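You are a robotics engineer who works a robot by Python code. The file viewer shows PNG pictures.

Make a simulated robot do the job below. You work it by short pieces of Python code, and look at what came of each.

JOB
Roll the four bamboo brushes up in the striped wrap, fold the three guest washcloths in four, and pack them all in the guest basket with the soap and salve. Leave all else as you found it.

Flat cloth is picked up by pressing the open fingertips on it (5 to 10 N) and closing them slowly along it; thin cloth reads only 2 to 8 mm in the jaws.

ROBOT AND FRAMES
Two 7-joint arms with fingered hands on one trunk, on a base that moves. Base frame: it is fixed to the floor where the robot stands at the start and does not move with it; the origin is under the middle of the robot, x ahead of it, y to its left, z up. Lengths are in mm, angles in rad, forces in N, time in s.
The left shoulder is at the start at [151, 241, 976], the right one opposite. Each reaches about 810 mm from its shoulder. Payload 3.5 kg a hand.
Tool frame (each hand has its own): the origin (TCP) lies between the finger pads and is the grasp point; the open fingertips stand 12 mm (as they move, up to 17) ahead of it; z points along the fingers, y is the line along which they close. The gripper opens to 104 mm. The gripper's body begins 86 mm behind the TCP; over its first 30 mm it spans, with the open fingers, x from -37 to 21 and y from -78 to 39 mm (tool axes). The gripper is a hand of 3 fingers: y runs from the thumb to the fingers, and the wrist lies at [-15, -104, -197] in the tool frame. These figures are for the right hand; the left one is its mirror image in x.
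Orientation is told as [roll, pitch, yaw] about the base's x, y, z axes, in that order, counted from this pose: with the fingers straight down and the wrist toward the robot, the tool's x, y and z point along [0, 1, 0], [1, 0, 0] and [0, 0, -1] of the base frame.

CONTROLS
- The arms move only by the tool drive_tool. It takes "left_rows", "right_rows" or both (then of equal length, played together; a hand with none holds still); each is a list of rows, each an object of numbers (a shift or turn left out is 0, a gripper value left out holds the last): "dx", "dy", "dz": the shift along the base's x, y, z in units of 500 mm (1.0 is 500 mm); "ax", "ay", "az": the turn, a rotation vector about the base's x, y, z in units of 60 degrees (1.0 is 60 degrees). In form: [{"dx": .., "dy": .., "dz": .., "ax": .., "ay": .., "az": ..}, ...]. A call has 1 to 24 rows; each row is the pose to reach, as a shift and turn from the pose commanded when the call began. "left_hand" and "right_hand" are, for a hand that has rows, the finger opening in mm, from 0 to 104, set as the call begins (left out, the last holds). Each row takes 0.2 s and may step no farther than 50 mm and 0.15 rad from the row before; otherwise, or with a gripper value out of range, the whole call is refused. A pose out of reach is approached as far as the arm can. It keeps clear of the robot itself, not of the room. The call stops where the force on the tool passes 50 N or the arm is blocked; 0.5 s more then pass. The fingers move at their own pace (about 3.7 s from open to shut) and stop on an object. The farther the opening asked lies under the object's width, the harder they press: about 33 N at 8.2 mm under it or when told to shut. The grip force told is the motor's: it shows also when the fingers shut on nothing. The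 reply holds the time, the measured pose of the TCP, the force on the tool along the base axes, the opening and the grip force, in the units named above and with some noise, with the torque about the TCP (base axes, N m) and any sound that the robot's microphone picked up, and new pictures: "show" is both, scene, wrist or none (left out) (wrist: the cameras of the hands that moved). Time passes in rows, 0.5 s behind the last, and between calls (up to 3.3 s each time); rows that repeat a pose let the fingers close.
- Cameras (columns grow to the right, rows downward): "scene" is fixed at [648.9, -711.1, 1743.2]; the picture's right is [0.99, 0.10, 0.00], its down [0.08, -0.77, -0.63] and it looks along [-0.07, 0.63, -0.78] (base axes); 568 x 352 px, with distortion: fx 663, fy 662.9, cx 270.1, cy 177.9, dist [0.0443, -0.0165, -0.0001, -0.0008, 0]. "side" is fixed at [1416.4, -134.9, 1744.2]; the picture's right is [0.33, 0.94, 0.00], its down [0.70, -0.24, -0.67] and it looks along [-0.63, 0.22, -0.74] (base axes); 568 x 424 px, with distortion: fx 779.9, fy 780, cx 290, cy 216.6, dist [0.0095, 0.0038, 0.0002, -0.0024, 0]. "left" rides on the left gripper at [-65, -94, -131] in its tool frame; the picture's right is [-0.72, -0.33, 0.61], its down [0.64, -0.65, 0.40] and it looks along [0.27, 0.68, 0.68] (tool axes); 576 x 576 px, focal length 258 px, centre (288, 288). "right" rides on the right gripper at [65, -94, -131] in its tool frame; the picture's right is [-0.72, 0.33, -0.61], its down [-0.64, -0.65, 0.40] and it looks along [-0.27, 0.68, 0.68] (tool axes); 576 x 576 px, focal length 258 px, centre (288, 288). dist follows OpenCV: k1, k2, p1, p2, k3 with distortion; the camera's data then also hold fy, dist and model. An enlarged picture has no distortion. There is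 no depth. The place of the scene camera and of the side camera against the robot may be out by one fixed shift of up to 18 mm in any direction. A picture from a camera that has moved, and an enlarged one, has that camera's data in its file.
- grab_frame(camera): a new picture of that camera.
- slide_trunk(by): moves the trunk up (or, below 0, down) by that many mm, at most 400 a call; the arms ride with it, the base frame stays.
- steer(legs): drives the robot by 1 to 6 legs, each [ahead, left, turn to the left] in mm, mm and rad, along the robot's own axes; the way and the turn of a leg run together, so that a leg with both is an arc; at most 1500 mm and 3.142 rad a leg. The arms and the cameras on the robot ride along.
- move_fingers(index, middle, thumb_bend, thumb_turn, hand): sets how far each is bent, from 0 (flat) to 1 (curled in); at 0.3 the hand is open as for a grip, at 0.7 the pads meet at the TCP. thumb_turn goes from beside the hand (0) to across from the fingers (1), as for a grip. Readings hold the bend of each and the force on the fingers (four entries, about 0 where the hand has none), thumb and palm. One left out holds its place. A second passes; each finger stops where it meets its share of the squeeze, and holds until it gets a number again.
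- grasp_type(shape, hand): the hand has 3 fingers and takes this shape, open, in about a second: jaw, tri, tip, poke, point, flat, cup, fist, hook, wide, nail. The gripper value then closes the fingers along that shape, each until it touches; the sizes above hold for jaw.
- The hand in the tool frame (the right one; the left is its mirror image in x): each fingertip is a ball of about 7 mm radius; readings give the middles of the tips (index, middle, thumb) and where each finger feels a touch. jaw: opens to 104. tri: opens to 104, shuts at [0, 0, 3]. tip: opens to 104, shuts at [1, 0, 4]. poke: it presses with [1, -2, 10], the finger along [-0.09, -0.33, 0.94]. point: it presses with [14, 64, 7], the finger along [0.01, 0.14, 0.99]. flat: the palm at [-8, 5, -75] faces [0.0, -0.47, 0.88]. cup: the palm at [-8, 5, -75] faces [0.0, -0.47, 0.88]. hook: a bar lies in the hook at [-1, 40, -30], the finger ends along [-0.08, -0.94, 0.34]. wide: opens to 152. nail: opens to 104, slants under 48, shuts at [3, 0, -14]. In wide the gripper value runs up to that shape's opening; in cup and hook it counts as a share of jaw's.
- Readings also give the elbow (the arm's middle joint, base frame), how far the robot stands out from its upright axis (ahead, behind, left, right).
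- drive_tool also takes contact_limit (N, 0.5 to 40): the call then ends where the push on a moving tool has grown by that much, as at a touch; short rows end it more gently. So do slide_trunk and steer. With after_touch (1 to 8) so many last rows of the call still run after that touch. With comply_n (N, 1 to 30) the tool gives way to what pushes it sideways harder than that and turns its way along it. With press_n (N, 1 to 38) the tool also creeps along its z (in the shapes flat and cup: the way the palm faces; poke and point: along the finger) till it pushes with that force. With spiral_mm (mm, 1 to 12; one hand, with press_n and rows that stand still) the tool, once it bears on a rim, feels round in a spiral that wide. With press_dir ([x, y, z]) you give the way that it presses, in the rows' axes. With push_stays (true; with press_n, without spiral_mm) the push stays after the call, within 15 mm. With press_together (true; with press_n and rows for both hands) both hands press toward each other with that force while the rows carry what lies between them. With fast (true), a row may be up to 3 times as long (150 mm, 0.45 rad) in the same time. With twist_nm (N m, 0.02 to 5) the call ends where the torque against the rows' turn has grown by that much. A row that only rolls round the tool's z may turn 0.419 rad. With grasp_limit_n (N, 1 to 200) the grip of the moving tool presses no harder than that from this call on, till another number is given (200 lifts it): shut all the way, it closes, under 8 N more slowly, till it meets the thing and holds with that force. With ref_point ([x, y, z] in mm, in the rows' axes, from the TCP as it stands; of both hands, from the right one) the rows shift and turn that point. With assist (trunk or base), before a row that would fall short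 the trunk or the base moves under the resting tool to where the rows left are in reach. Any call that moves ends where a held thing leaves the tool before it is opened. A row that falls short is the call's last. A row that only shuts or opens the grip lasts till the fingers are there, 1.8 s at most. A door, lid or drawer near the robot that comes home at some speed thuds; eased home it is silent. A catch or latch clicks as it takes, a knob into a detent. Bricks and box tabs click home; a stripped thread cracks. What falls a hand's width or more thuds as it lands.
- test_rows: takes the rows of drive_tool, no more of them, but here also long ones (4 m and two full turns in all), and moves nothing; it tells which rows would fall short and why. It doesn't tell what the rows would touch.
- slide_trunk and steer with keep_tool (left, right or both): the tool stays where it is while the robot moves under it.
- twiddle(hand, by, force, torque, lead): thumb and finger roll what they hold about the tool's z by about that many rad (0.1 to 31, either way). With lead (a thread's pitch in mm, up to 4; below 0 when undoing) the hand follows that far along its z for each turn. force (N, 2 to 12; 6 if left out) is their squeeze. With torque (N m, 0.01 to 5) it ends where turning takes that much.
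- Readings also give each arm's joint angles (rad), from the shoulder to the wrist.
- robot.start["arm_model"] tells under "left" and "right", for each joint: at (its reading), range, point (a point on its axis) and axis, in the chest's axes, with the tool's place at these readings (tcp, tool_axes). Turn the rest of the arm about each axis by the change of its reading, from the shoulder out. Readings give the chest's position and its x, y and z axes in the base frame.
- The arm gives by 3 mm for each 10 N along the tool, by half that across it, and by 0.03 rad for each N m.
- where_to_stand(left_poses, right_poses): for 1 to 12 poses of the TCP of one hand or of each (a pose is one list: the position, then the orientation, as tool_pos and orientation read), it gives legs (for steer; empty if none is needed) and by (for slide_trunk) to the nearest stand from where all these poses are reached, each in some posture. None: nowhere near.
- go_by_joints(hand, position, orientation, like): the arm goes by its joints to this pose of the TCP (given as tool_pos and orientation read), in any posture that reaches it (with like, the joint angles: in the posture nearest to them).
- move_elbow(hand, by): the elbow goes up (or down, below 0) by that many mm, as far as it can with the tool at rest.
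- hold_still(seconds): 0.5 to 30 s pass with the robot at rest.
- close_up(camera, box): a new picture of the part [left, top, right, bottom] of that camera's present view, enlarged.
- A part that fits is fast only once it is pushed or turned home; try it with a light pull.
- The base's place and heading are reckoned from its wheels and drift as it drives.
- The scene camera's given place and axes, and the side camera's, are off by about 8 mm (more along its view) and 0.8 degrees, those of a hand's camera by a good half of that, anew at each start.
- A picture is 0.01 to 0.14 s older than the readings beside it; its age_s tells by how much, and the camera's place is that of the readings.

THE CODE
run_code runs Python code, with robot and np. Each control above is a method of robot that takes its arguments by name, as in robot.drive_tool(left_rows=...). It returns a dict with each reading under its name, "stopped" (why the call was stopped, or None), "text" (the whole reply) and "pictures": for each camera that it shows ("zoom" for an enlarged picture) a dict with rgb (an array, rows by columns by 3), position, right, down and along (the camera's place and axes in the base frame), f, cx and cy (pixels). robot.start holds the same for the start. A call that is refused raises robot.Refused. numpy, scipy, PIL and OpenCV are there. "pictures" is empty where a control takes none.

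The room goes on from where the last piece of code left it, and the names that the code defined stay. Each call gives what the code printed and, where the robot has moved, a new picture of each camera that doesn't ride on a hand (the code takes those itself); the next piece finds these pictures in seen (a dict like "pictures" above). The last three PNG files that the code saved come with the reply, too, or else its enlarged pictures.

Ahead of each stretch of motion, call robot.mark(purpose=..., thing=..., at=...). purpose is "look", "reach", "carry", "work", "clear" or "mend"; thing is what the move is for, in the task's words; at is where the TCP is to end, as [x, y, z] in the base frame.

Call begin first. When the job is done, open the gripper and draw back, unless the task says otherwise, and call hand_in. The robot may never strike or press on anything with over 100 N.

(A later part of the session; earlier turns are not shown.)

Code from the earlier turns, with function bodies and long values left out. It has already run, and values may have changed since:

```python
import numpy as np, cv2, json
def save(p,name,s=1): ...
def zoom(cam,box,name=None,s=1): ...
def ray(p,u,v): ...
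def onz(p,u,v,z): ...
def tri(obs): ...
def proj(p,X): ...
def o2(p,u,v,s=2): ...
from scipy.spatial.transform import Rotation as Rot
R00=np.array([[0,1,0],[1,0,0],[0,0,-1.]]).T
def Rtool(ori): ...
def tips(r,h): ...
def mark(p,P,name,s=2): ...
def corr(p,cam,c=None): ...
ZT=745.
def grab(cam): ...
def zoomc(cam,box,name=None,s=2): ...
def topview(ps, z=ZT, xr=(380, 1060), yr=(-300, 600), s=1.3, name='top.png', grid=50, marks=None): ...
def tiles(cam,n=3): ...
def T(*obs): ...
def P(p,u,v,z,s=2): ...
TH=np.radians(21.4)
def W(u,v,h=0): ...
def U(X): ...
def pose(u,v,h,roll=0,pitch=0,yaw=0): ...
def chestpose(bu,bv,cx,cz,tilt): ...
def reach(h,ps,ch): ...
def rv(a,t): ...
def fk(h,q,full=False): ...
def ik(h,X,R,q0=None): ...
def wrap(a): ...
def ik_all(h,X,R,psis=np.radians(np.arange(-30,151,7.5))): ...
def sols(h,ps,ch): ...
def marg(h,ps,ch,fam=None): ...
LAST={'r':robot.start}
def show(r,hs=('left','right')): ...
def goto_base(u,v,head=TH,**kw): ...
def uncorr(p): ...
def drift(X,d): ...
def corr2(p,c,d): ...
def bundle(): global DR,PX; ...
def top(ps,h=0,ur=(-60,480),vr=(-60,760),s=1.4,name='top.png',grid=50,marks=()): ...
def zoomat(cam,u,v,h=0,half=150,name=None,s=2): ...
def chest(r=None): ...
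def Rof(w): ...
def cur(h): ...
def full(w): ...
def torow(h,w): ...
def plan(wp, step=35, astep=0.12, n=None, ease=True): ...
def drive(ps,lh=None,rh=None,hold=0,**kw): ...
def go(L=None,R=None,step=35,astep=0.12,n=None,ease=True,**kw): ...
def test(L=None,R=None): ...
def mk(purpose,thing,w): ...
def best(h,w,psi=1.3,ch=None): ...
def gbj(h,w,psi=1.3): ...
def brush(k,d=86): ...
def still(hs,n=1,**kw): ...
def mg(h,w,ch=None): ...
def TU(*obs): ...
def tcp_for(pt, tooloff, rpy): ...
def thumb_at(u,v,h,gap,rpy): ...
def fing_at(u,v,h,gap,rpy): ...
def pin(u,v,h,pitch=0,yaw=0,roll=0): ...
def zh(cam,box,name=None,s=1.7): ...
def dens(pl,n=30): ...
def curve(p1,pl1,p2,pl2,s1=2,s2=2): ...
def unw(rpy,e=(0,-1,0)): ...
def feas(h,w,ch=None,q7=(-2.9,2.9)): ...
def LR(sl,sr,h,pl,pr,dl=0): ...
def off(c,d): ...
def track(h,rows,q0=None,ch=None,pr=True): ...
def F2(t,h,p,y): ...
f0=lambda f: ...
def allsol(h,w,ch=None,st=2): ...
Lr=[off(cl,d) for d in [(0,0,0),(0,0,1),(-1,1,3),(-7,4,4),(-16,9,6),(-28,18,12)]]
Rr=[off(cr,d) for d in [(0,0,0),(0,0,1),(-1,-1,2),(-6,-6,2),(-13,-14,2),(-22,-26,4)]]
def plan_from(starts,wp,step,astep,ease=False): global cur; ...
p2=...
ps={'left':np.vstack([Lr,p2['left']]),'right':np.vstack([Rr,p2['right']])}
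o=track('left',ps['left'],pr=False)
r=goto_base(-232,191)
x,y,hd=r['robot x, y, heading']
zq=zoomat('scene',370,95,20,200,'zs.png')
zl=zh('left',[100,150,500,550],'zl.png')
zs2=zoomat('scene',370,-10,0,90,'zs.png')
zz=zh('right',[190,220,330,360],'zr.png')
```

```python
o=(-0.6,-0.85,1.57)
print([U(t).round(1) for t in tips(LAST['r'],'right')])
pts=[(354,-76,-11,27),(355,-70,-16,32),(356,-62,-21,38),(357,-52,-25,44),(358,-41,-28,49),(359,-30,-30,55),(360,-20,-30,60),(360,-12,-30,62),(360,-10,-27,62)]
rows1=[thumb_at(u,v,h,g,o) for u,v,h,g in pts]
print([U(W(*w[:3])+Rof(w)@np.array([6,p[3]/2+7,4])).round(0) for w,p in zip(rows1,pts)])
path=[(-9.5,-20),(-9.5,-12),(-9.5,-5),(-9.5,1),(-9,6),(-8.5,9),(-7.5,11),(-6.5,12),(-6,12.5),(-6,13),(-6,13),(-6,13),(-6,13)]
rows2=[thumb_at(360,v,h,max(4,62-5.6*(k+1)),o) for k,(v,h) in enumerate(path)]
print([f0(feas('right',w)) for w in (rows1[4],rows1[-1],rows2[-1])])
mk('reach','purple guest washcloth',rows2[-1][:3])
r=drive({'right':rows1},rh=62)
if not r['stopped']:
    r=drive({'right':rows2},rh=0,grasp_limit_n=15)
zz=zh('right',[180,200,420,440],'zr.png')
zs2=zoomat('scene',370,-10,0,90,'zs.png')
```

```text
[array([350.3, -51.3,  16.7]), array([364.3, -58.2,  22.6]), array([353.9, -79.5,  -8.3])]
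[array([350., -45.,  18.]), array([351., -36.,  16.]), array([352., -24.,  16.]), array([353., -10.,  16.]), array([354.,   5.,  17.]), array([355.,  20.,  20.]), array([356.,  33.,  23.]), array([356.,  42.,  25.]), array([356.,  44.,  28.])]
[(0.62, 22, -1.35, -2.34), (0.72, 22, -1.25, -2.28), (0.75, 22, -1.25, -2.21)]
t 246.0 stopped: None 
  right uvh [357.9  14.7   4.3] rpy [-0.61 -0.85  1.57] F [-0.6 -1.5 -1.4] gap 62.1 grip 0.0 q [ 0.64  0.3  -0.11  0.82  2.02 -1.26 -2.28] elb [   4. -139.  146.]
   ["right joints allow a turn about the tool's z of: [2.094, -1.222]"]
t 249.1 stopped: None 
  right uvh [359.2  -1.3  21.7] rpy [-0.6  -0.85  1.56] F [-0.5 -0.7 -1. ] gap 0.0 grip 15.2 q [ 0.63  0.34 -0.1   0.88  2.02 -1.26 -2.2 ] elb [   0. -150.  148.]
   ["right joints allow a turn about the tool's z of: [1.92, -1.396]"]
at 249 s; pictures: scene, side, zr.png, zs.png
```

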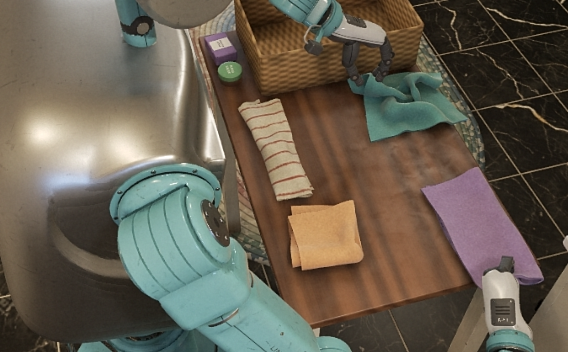

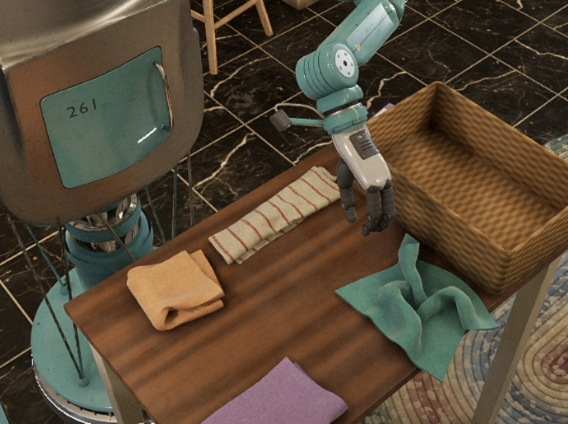

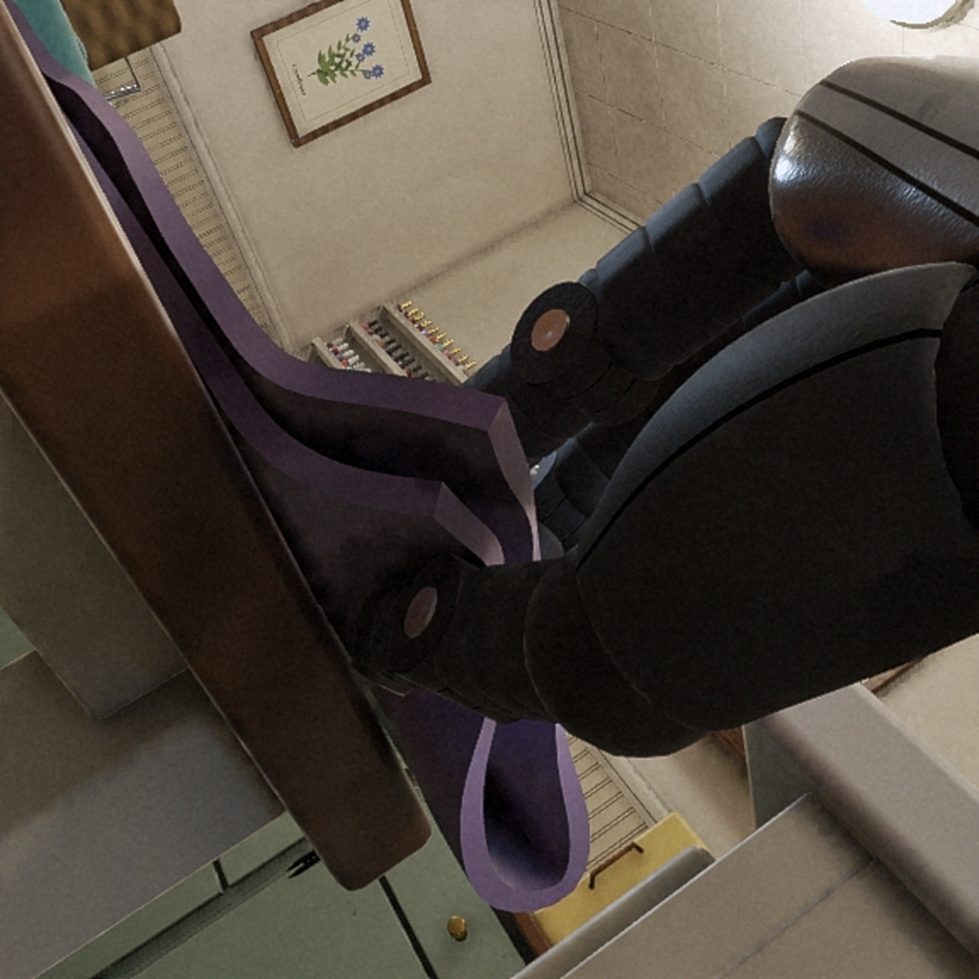

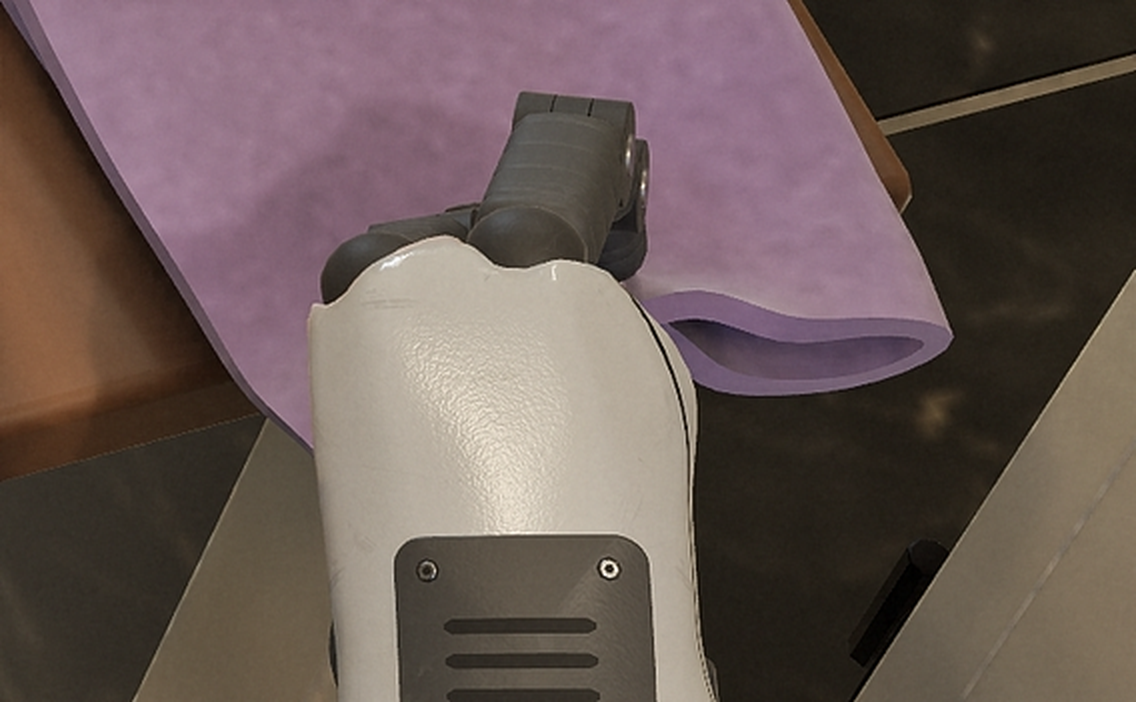

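```python
zq=zoomat('scene',370,95,20,200)
zl=zh('left',[100,150,500,550],'zl.png')
def F3(v,h,p,u=361,ro=-0.6): return pin(u,v,h,p,1.57,ro)
Rs=[F3(13,42,-0.72),F3(43,71,-0.44),F3(85,90,-0.08),F3(127,79,0.27),F3(161,54,0.5),F3(177,34,0.6)]
print([f0(feas('right',x)) for x in Rs]); test(R=Rs)
mk('work','purple guest washcloth',Rs[-1][:3])
r=go(R=Rs,step=18,astep=0.11)
zs=zoomat('scene',365,140,10,130,'zs.png')
zz=zh('right',[130,180,450,500],'zr.png')
zl=zh('left',[376,130,576,330],'zl.png')
```

```text
[(0.83, 30, -1.08, -2.03), (1.01, 53, -0.74, -1.65), (0.84, 45, -1.02, -1.14), (0.87, 90, -0.86, -0.55), (0.62, 90, -1.06, -0.55), (0.5, 82, -1.18, -0.63)]
every row is in reach
right fingertips at the last pose, as now bent (base frame): [[890.0, 60.0, 775.0], [901.0, 71.0, 781.0], [899.0, 52.0, 787.0]]
t 252.8 stopped: None 
  right uvh [358.1 180.9  35.9] rpy [-0.6   0.61  1.57] F [ 0.6 -0.6  1.6] gap 0.0 grip 15.0 q [ 1.09  0.02 -1.1   1.27  0.46 -1.36 -0.9 ] elb [ 97. -34. 216.]
   ["right joints allow a turn about the tool's z of: [1.92, -0.873]"]
at 253 s; pictures: scene, side, zs.png, zr.png, zl.png
```

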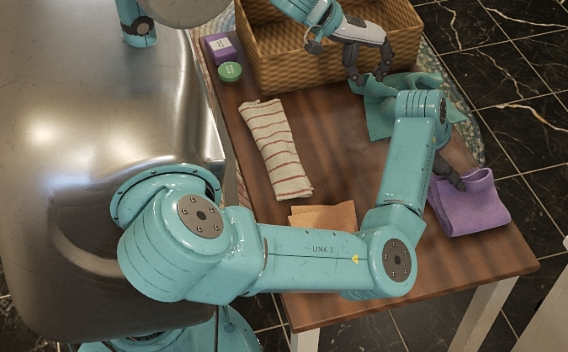

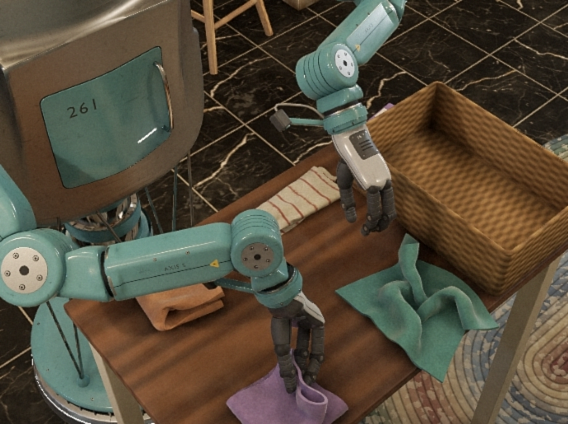

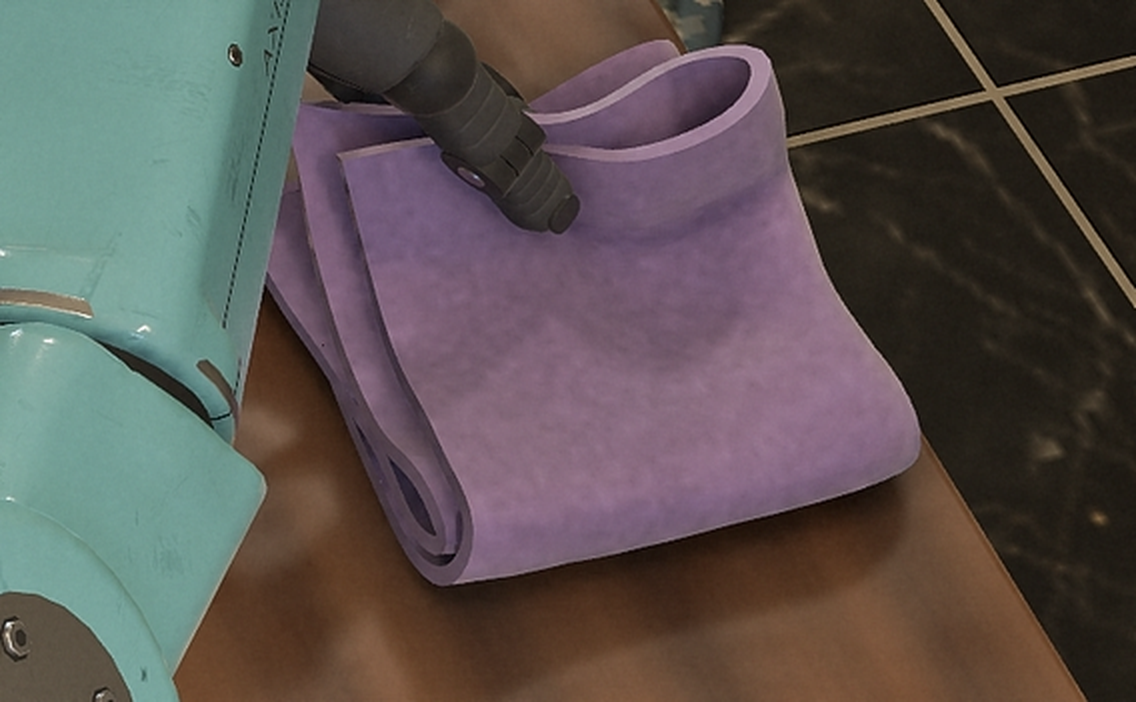

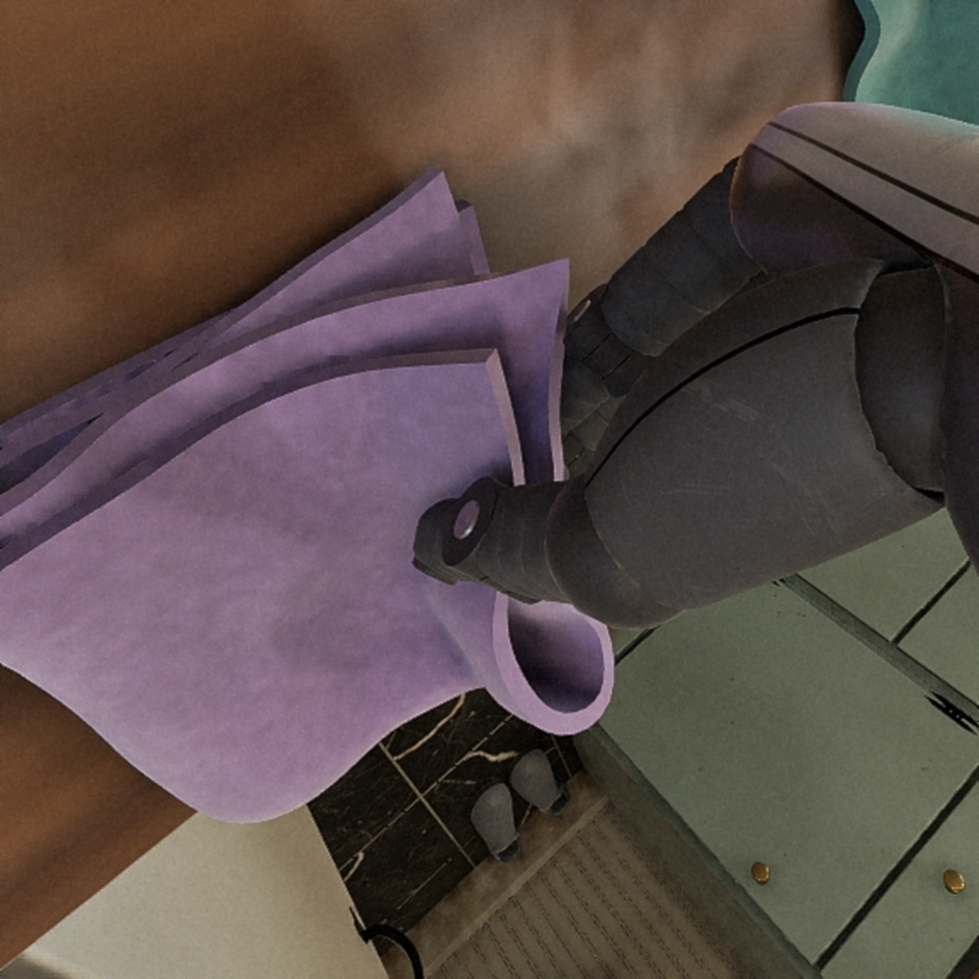

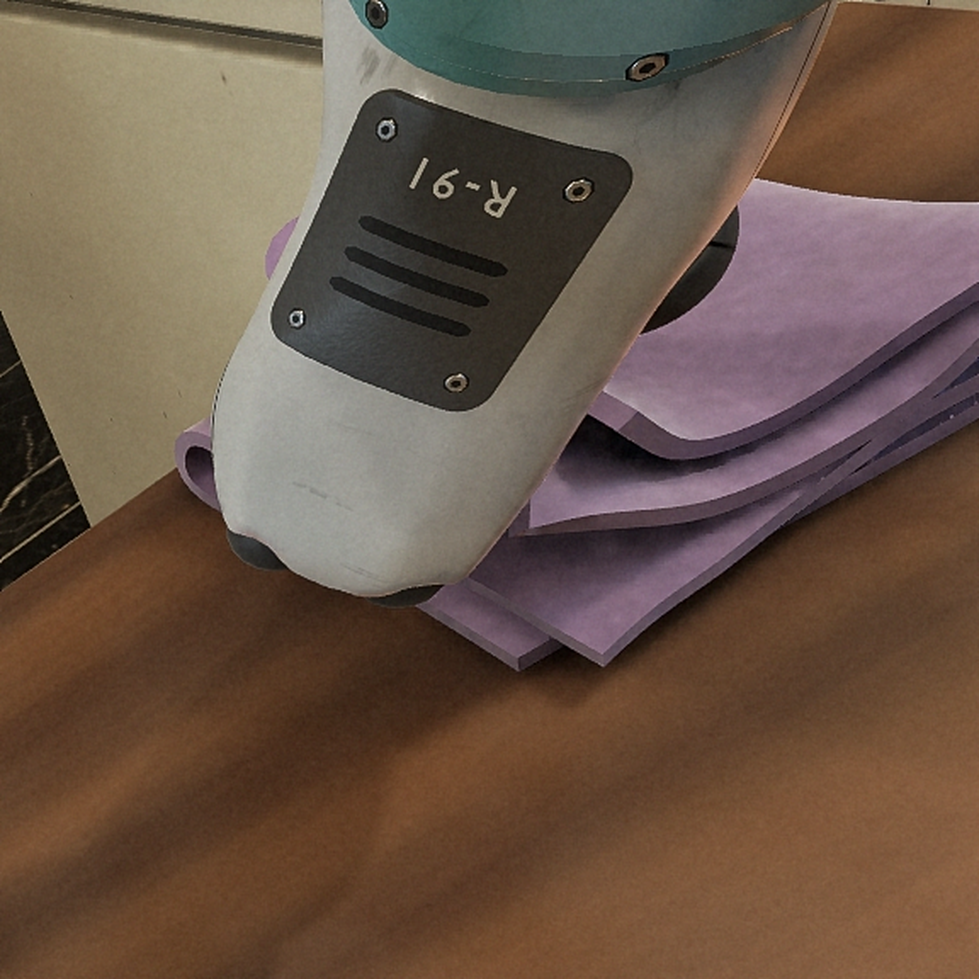

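```python
zp=zoomat('side',330,440,10,130,'zd.png')
zq=zoomat('scene',330,440,10,130,'zs.png')
zl=zh('left',[210,330,360,480],'zl.png')
```

```text
at 253 s; pictures: zd.png, zs.png, zl.png
```

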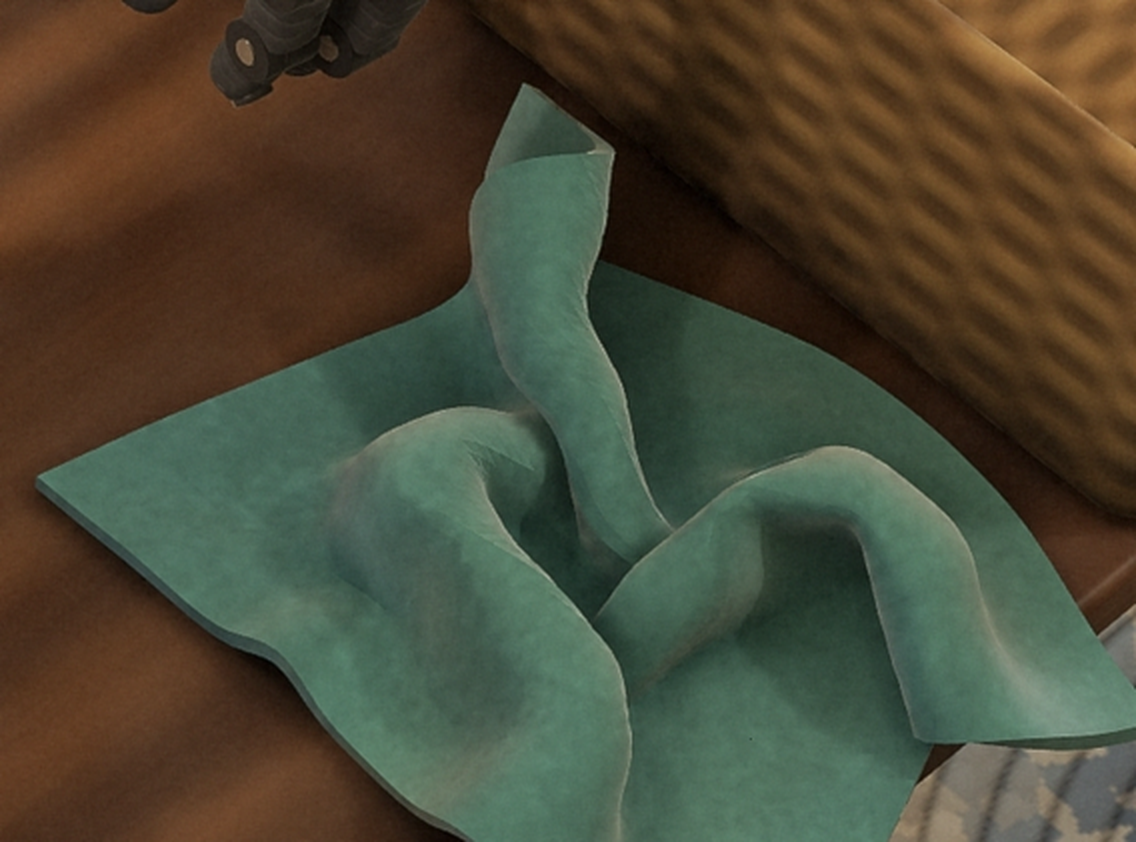

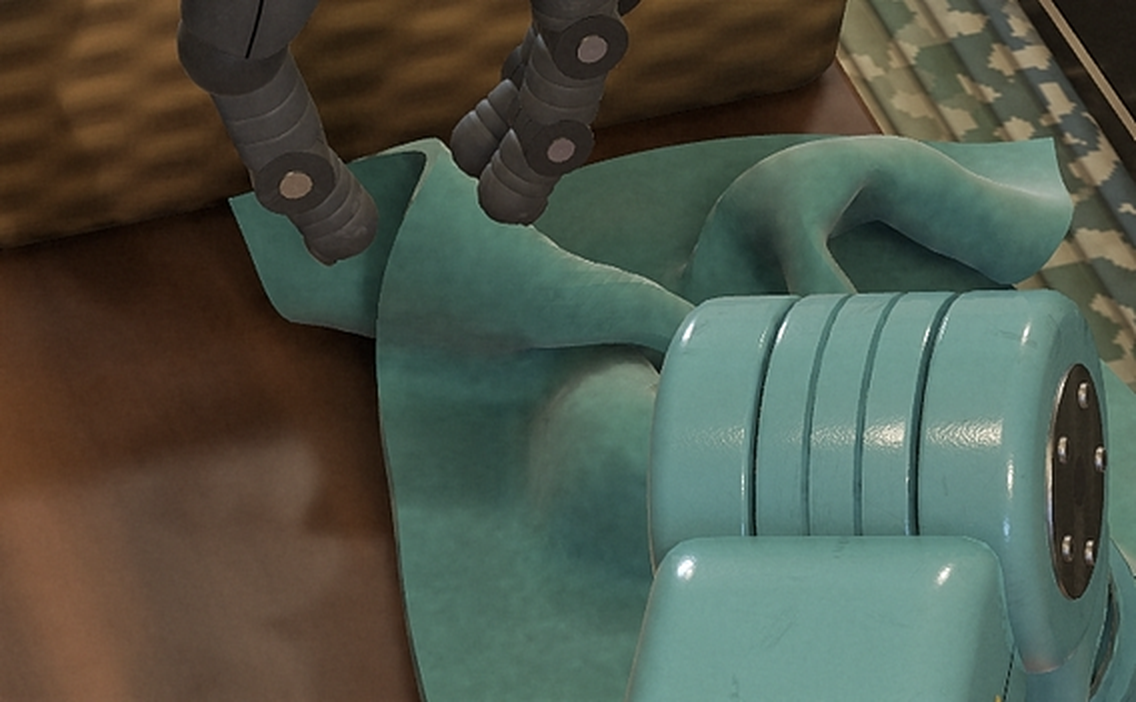

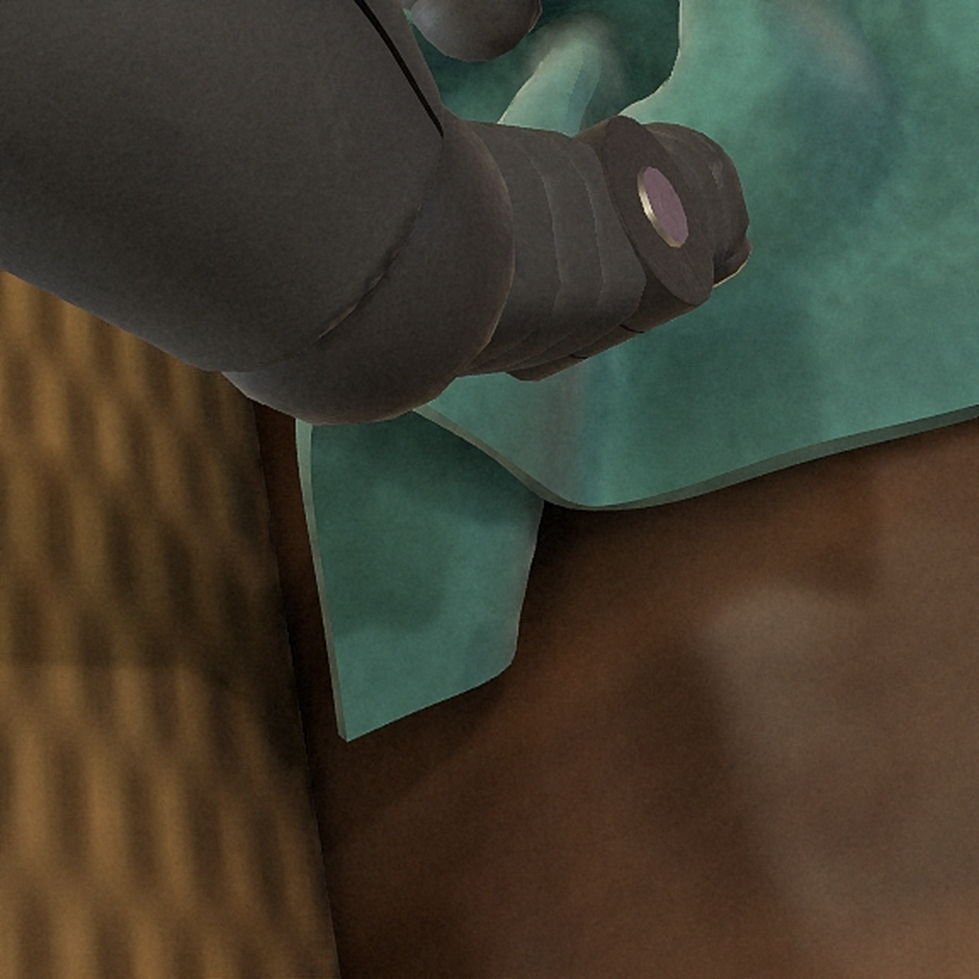

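```python
print('T2',TU((zp,523,85,2),(zq,230,199,2),(zl,344,738,1.7)))
print('apex',TU((zp,612,152,2),(zq,435,143,2)))
print('knee',TU((zq,288,320,2),(zl,512,662,1.7)))
print('left edge',curve(zq,[(230,199),(250,250),(268,295),(288,320),(330,329),(374,338)],zl,[(344,738),(410,712),(470,688),(512,662),(520,590),(542,505)],2,1.7))
print('top edge',curve(zp,[(523,85),(560,110),(590,132),(612,152)],zq,[(230,199),(300,175),(360,157),(410,143),(435,143)],2,2))
print('basket foot',[U(P(zp,*q,ZT+3,2)).round(0) for q in [(480,12),(650,150),(850,320),(1100,505)]])
print('T3',TU((grab('side'),493,326,1),(zq,1055,139,2)))
ch=chest()
for o in [(0,0,0),(0.3,0,0),(0,-0.3,0),(0,0,-1.2),(0,0,1.2),(-0.5,0,1.4),(-0.8,0.2,1.5),(-0.5,-0.3,1.4),(0.6,0,-1.57),(0.6,-0.3,-1.57),(0.6,0.3,-1.57)]: print(o,f0(feas('left',(262,480,32)+o)))
```

```text
T2 (array([262.3, 491. ,  31.7]), [0.4, 0.6, 1.0])
apex (array([303. , 472.7,  55.7]), [1.3, 1.3])
knee (array([274.4, 476.8,   2.1]), [0.1, 0.1])
left edge [[262.  489.4  32.4   0. ]
 [265.4 482.5  21.7   0. ]
 [267.6 474.4  14.2   0. ]
 [278.6 486.   -7.6   0. ]
 [284.4 474.8  -1.6   0.1]
 [293.2 468.7  -1.2   0. ]]
top edge [[262.3 490.3  31.7   0.3]
 [274.8 489.5  34.7   0.2]
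 [287.4 485.3  41.1   0.1]
 [299.4 478.4  49.9   0.1]]
basket foot [array([223., 520.,   3.]), array([281., 519.,   3.]), array([348., 517.,   3.]), array([421., 519.,   3.])]
T3 (array([464.7, 471.5,  13.5]), [1.5, 1.5])
(0, 0, 0) (0.46, 7, -1.51, -0.03)
(0.3, 0, 0) (0.45, 7, -1.51, -0.06)
(0, -0.3, 0) (0.37, 0, -1.11, -0.2)
(0, 0, -1.2) (0.91, 75, -1.02, -0.93)
(0, 0, 1.2) (0.44, 112, -1.56, 2.54)
(-0.5, 0, 1.4) (0.41, 7, -1.59, 1.62)
(-0.8, 0.2, 1.5) (0.38, 0, -1.3, 1.86)
(-0.5, -0.3, 1.4) (0.47, 7, -1.51, 1.68)
(0.6, 0, -1.57) (0.66, 30, -1.32, -1.69)
(0.6, -0.3, -1.57) (0.85, 45, -1.08, -1.86)
(0.6, 0.3, -1.57) (0.52, 30, -1.43, -1.57)
at 253 s; pictures: none, as the robot has not moved
```

```python
def body(h,w,gap=22):
    w=full(w); R_=Rof(w); sx=1 if h=='right' else -1; P0=W(*w[:3])
    pts={'ftip':[(x*sx,gap/2+15,2) for x in (13,-18)],'pip':[(x*sx,gap/2+26,-40) for x in (18,-24)],'mcp':[(x*sx,41,z) for x in (21,-37) for z in (-86,-116)],'cam':[(65*sx,-94,-131)],'wrist':[(-15*sx,-104,-197)]}
    return {k:[U(P0+R_@np.array(p)).round(0).tolist() for p in v] for k,v in pts.items()}
for o in [(-0.7,-0.15,1.75),(-0.7,-0.2,1.57),(-0.5,-0.25,1.5)]:
    w=(275,482,24)+o; print(o); print(body('left',w)); allsol('left',w); print(' right',f0(feas('right',w)))
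```

```text
(-0.7, -0.15, 1.75)
{'ftip': [[282.0, 508.0, 35.0], [258.0, 507.0, 15.0]], 'pip': [[258.0, 510.0, 71.0], [225.0, 508.0, 44.0]], 'mcp': [[231.0, 503.0, 109.0], [213.0, 496.0, 131.0], [187.0, 501.0, 72.0], [168.0, 494.0, 94.0]], 'cam': [[261.0, 363.0, 150.0]], 'wrist': [[161.0, 335.0, 148.0]]}
-22 0.05 [ 0.19 -0.35 -0.    1.81 -1.25 -1.25  1.91] [-116.  324.  110.]
-7 0.24 [ 0.21 -0.16 -0.17  1.81 -1.12 -1.45  1.99] [-111.  377.   96.]
7 0.37 [ 0.26  0.03 -0.34  1.81 -0.97 -1.63  2.1 ] [-97. 430.  94.]
22 0.21 [ 0.34  0.22 -0.52  1.81 -0.79 -1.8   2.24] [-75. 479. 103.]
38 0.07 [ 0.46  0.38 -0.73  1.81 -0.59 -1.94  2.41] [-46. 522. 122.]
98 0.0 [ 1.31  0.6  -1.87  1.81  0.43 -2.01 -2.96] [ 90. 576. 272.]
112 0.11 [ 1.53  0.52 -2.15  1.81  0.66 -1.9  -2.77] [118. 556. 315.]
128 0.17 [ 1.69  0.39 -2.4   1.81  0.85 -1.75 -2.61] [140. 523. 354.]
 right (0.0, 75, -0.33, -0.42)
(-0.7, -0.2, 1.57)
{'ftip': [[286.0, 506.0, 36.0], [263.0, 510.0, 16.0]], 'pip': [[263.0, 510.0, 73.0], [231.0, 515.0, 46.0]], 'mcp': [[236.0, 506.0, 110.0], [216.0, 502.0, 132.0], [191.0, 514.0, 73.0], [172.0, 509.0, 96.0]], 'cam': [[240.0, 362.0, 145.0]], 'wrist': [[137.0, 352.0, 142.0]]}
-22 0.06 [ 0.1  -0.34  0.01  1.9  -1.17 -1.08  1.76] [-141.  330.  107.]
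-7 0.27 [ 0.12 -0.13 -0.15  1.9  -1.07 -1.28  1.86] [-137.  385.   93.]
7 0.47 [ 0.17  0.07 -0.31  1.9  -0.95 -1.46  1.98] [-124.  440.   91.]
22 0.38 [ 0.25  0.26 -0.49  1.9  -0.81 -1.63  2.12] [-102.  492.  100.]
38 0.23 [ 0.37  0.43 -0.69  1.9  -0.64 -1.78  2.29] [-73. 537. 119.]
53 0.12 [ 0.53  0.57 -0.93  1.9  -0.45 -1.89  2.48] [-38. 571. 148.]
68 0.04 [ 0.76  0.66 -1.23  1.9  -0.23 -1.97  2.7 ] [  1. 593. 184.]
82 0.02 [ 1.02  0.7  -1.55  1.9   0.01 -1.99  2.94] [ 39. 601. 225.]
112 0.12 [ 1.5   0.58 -2.18  1.9   0.46 -1.89 -2.89] [108. 573. 311.]
128 0.14 [ 1.68  0.44 -2.43  1.9   0.65 -1.77 -2.69] [133. 539. 349.]
 right None
(-0.5, -0.25, 1.5)
{'ftip': [[289.0, 505.0, 35.0], [262.0, 511.0, 20.0]], 'pip': [[273.0, 507.0, 76.0], [237.0, 515.0, 56.0]], 'mcp': [[254.0, 502.0, 117.0], [239.0, 497.0, 143.0], [203.0, 513.0, 90.0], [188.0, 507.0, 116.0]], 'cam': [[260.0, 355.0, 142.0]], 'wrist': [[158.0, 348.0, 159.0]]}
-22 0.05 [ 0.19 -0.35  0.02  1.87 -1.17 -1.21  1.53] [-117.  325.  110.]
-7 0.25 [ 0.2  -0.15 -0.14  1.87 -1.05 -1.4   1.63] [-113.  380.   96.]
7 0.43 [ 0.24  0.05 -0.31  1.87 -0.91 -1.58  1.75] [-101.  434.   93.]
22 0.26 [ 0.32  0.23 -0.48  1.87 -0.75 -1.74  1.9 ] [-80. 486. 103.]
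38 0.13 [ 0.44  0.4  -0.69  1.87 -0.56 -1.88  2.08] [-52. 530. 123.]
53 0.03 [ 0.61  0.54 -0.93  1.87 -0.35 -1.97  2.29] [-19. 565. 153.]
90 0.01 [ 1.2   0.68 -1.7   1.87  0.27 -1.99  2.88] [ 68. 595. 257.]
120 0.0 [ 1.65  0.51 -2.29  1.87  0.7  -1.79 -3.  ] [125. 555. 344.]
135 0.05 [ 1.8   0.36 -2.52  1.87  0.86 -1.64 -2.84] [144. 517. 381.]
 right None
at 253 s; pictures: none, as the robot has not moved
```

```python
print('near edge',curve(zq,[(400,560),(385,460),(377,360),(380,290),(395,230),(415,180),(425,158)],zp,[(150,428),(300,362),(420,315),(468,283),(471,240),(472,205),(490,172),(550,157),(600,152)],2,2))
print('rim',[U(P(zp,*q,ZT+110,2)).round(0) for q in [(940,5),(1130,150)]])
def dbox(p,lo=(86,516,0),hi=(433,743,110)):
    p=np.array(p); return np.linalg.norm(np.maximum(np.maximum(np.array(lo)-p,p-np.array(hi)),0),axis=-1)
def armclear(h,w,ch=None):
    w=full(w); ps=[float(a) for a in W(*w[:3])]+[float(a) for a in Rot.from_matrix(Rof(w)@R00.T).as_euler('xyz')]
    wr=U(W(*w[:3])+Rof(w)@np.array([-15*(1 if h=='right' else -1),-104,-197])); out=[]
    for s in sols(h,ps,ch or chest()):
        if s[1][1]<1.5 and s[1][5]<0 and abs(s[1][6])<3.05:
            e=U(s[3]); seg=e+np.linspace(0,1,20)[:,None]*(wr-e); out.append((round(np.degrees(s[0])),round(float(s[2]),2),round(float(dbox(seg).min()))))
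    return out
o=(-0.6,-0.28,1.6)
for w in [(250,420,110,-0.3,-0.2,0.6),(245,455,85,-0.5,-0.25,1.2),(255,476,60)+o,(278,484,27)+o]: print(armclear('left',w)[::2])
print(body('left',(278,484,27)+o))
```

```text
near edge [[271.  393.6   5.9   0. ]
 [278.9 424.6   5.3   0. ]
 [285.9 450.4  10.9   0. ]
 [284.2 450.1  33.9   0.1]
 [286.2 450.7  51.4   0. ]
 [293.6 459.3  57.    0. ]
 [297.6 464.1  58.4   0.1]]
rim [array([347., 522., 110.]), array([402., 521., 110.])]
[(-22, 0.03, 185), (-7, 0.14, 168), (7, 0.14, 148), (22, 0.14, 131), (38, 0.14, 124), (53, 0.14, 131), (68, 0.14, 148), (82, 0.14, 168), (98, 0.14, 185), (112, 0.14, 195), (128, 0.03, 196)]
[(-22, 0.04, 187), (-7, 0.26, 177), (7, 0.26, 158), (22, 0.26, 136), (38, 0.17, 117), (53, 0.06, 107), (98, 0.02, 154), (128, 0.01, 185)]
[(-22, 0.04, 196), (-7, 0.24, 180), (7, 0.33, 156), (22, 0.15, 127), (120, 0.06, 172), (135, 0.06, 188)]
[(-22, 0.05, 182), (-7, 0.25, 167), (7, 0.43, 143), (22, 0.26, 116), (38, 0.11, 87), (53, 0.0, 67), (120, 0.11, 147), (135, 0.06, 164)]
{'ftip': [[289.0, 508.0, 40.0], [263.0, 512.0, 23.0]], 'pip': [[270.0, 507.0, 79.0], [235.0, 513.0, 56.0]], 'mcp': [[246.0, 500.0, 118.0], [230.0, 492.0, 142.0], [198.0, 507.0, 86.0], [181.0, 500.0, 110.0]], 'cam': [[261.0, 353.0, 140.0]], 'wrist': [[159.0, 338.0, 146.0]]}
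at 253 s; pictures: none, as the robot has not moved
```

```python
Rr=[F3(179,29,0.62),F3(180,27,0.62),F3(181,28,0.62),F3(187,29,0.6),F3(197,31,0.56),F3(208,37,0.5),F3(216,51,0.42),F3(218,74,0.32,u=355,ro=-0.55)]
p2=plan_from({'right':Rr[-1]},{'right':[(325,195,115,-0.3,0.15,1.25),(270,150,135,0.15,0.05,0.7),(235,125,130,0.55,0,0.25)]},28,0.13)
Rall=np.vstack([Rr,p2['right']]); n=len(Rall)
g=np.array((278,484,27)+o); z=(Rot.from_euler('xyz',o).as_matrix()@R00)[:,2]
pl=plan({'left':[(255,420,118,-0.3,-0.2,0.55),(248,458,88,-0.5,-0.26,1.2),np.r_[(256,481,62),o]]},30,0.13,n=n)
print(n,len(pl['left']))
for h,p in (('left',pl['left']),('right',Rall)): oo=track(h,p,pr=False); print(len(oo),max(x[2] for x in oo),oo[-1])
mk('clear','purple guest washcloth',Rall[-1][:3])
r=drive({'left':pl['left'],'right':Rall},rh=22)
zl=zh('left',[180,200,440,460],'zl.png')
zp=zoomat('side',280,470,40,110,'zd.png')
zs=zoomat('scene',365,140,10,130,'zs.png')
```

```text
23 23
23 0.31 (30, np.float64(0.07), np.float64(0.11), array([ 0.37,  0.33, -0.62,  1.99, -0.77, -1.94,  2.02]))
23 0.12 (53, np.float64(0.37), np.float64(0.11), array([ 0.75,  0.66, -0.73,  2.14,  0.83, -1.18,  0.94]))
t 258.0 stopped: None 
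  left uvh [255.5 480.9  61.9] rpy [-0.6  -0.28  1.61] F [ 1.3  1.2 -1.8] gap 20.8 grip 0.0 q [ 0.44  0.41 -0.72  1.99 -0.67 -2.01  2.11] elb [-54. 530. 123.]
  right uvh [235.5 123.9 129.9] rpy [ 0.56 -0.    0.24] F [ 0.1 -0.6 -0.8] gap 23.7 grip 0.1 q [ 0.53  0.35 -0.39  2.14  0.72 -1.44  0.66] elb [ -28. -147.  132.]
   ["left joints allow a turn about the tool's z of: [6.283, -0.873]", "right joints allow a turn about the tool's z of: [2.094, -3.665]"]
at 258 s; pictures: scene, side, zl.png, zd.png, zs.png
```

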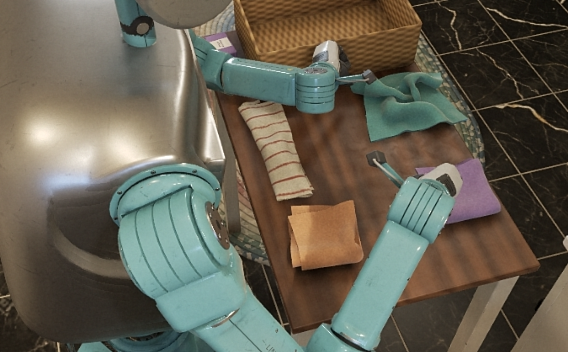

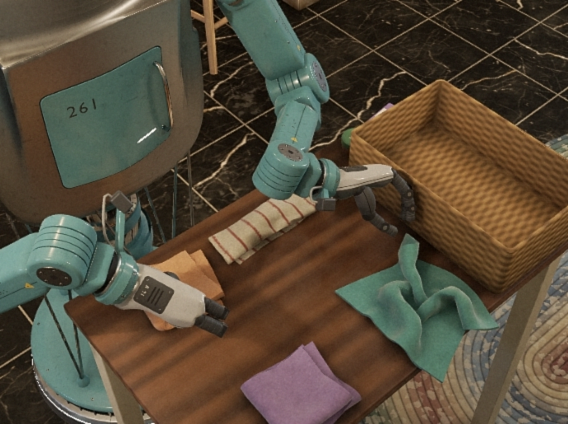

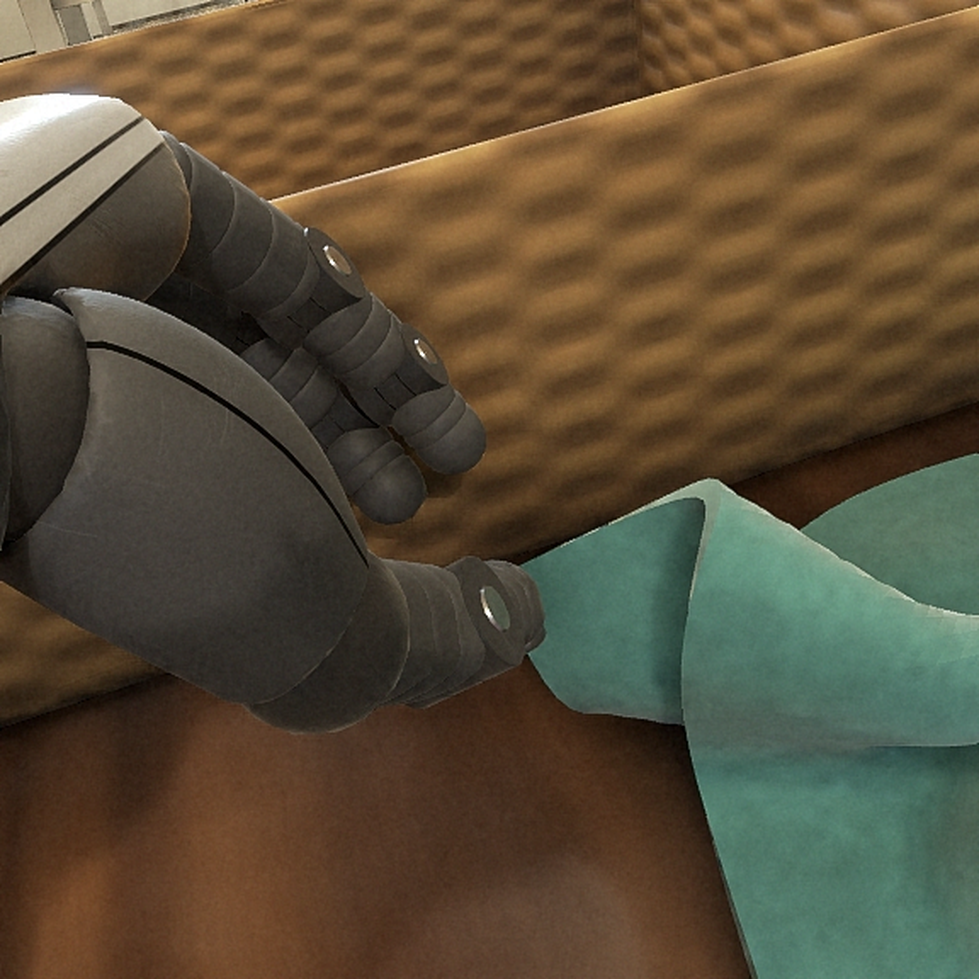

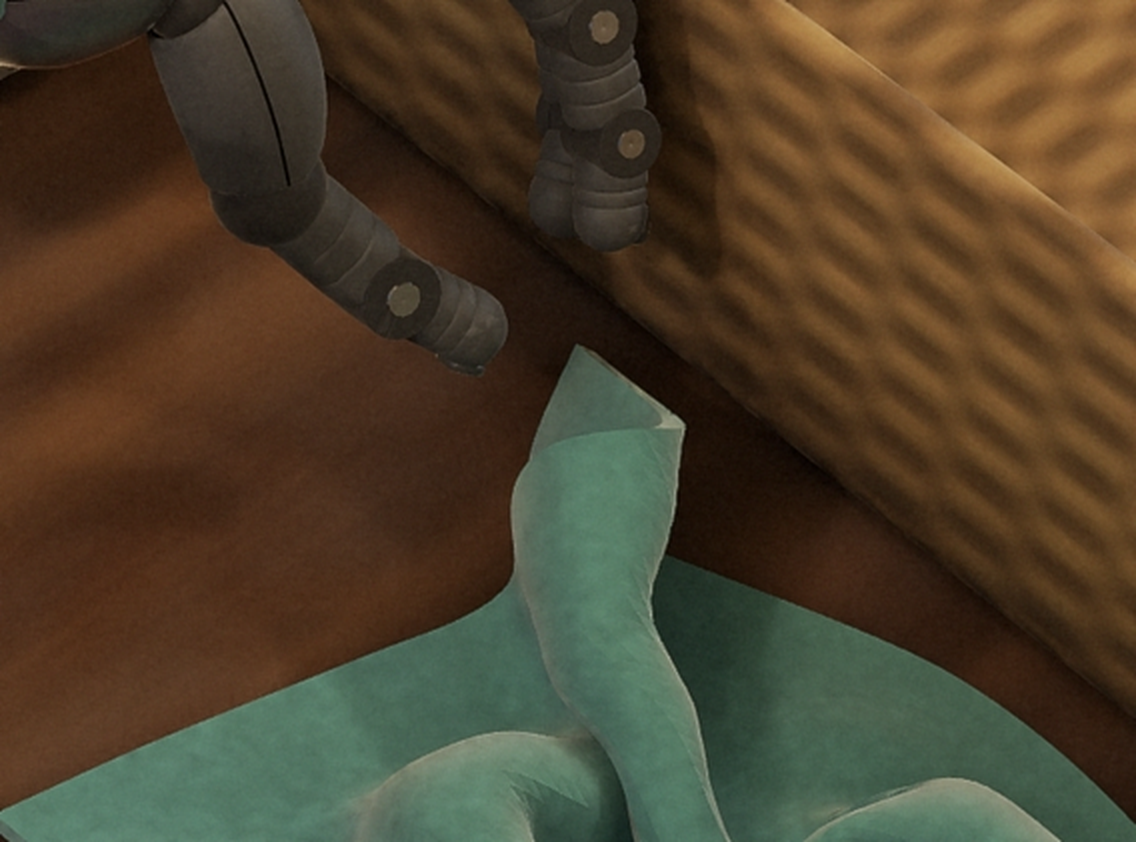

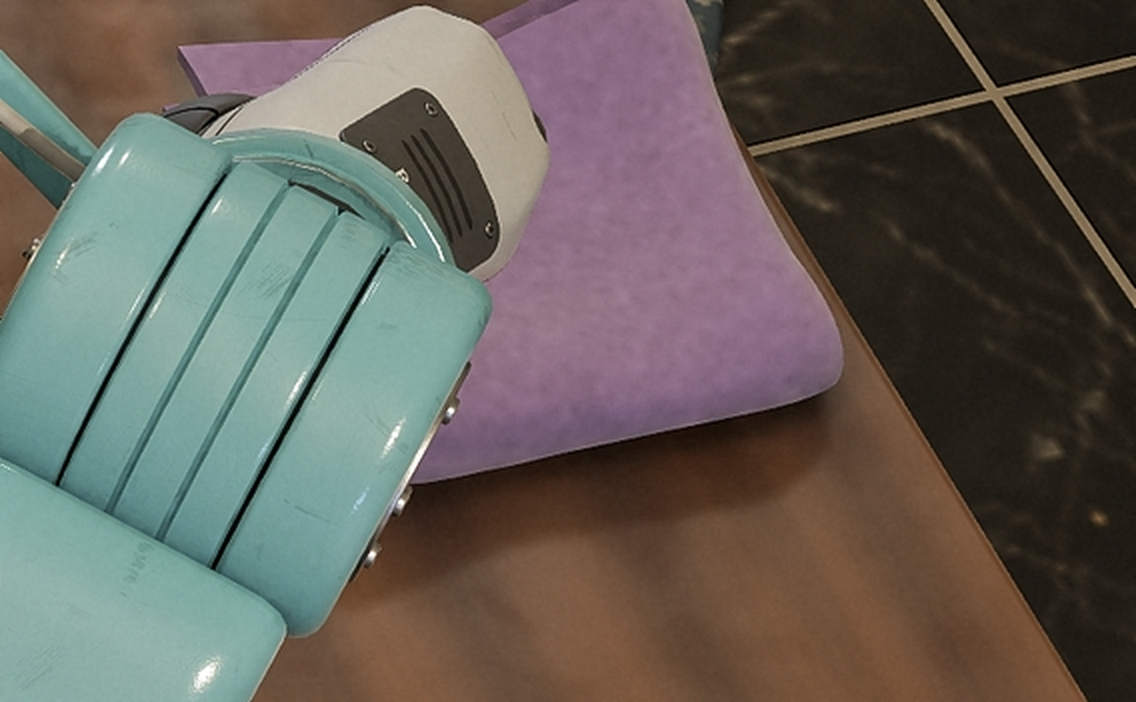

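```python
zp=zoomat('side',360,170,10,120,'zd.png')
zb=zoomat('side',250,630,60,230,'zb.png')
zr=zh('right',[100,130,400,430],'zr.png')
print(LAST['r']['left_finger forces'],LAST['r'].get('left_touch'))
mark(zb,[W(86,516,110),W(86,743,110),W(433,516,110),W(433,743,110)],'zb.png')
```

```text
[0.0, 0.3, 0.1, 0.0, 0.0, 0.0] None
at 258 s; pictures: zd.png, zr.png, zb.png
```

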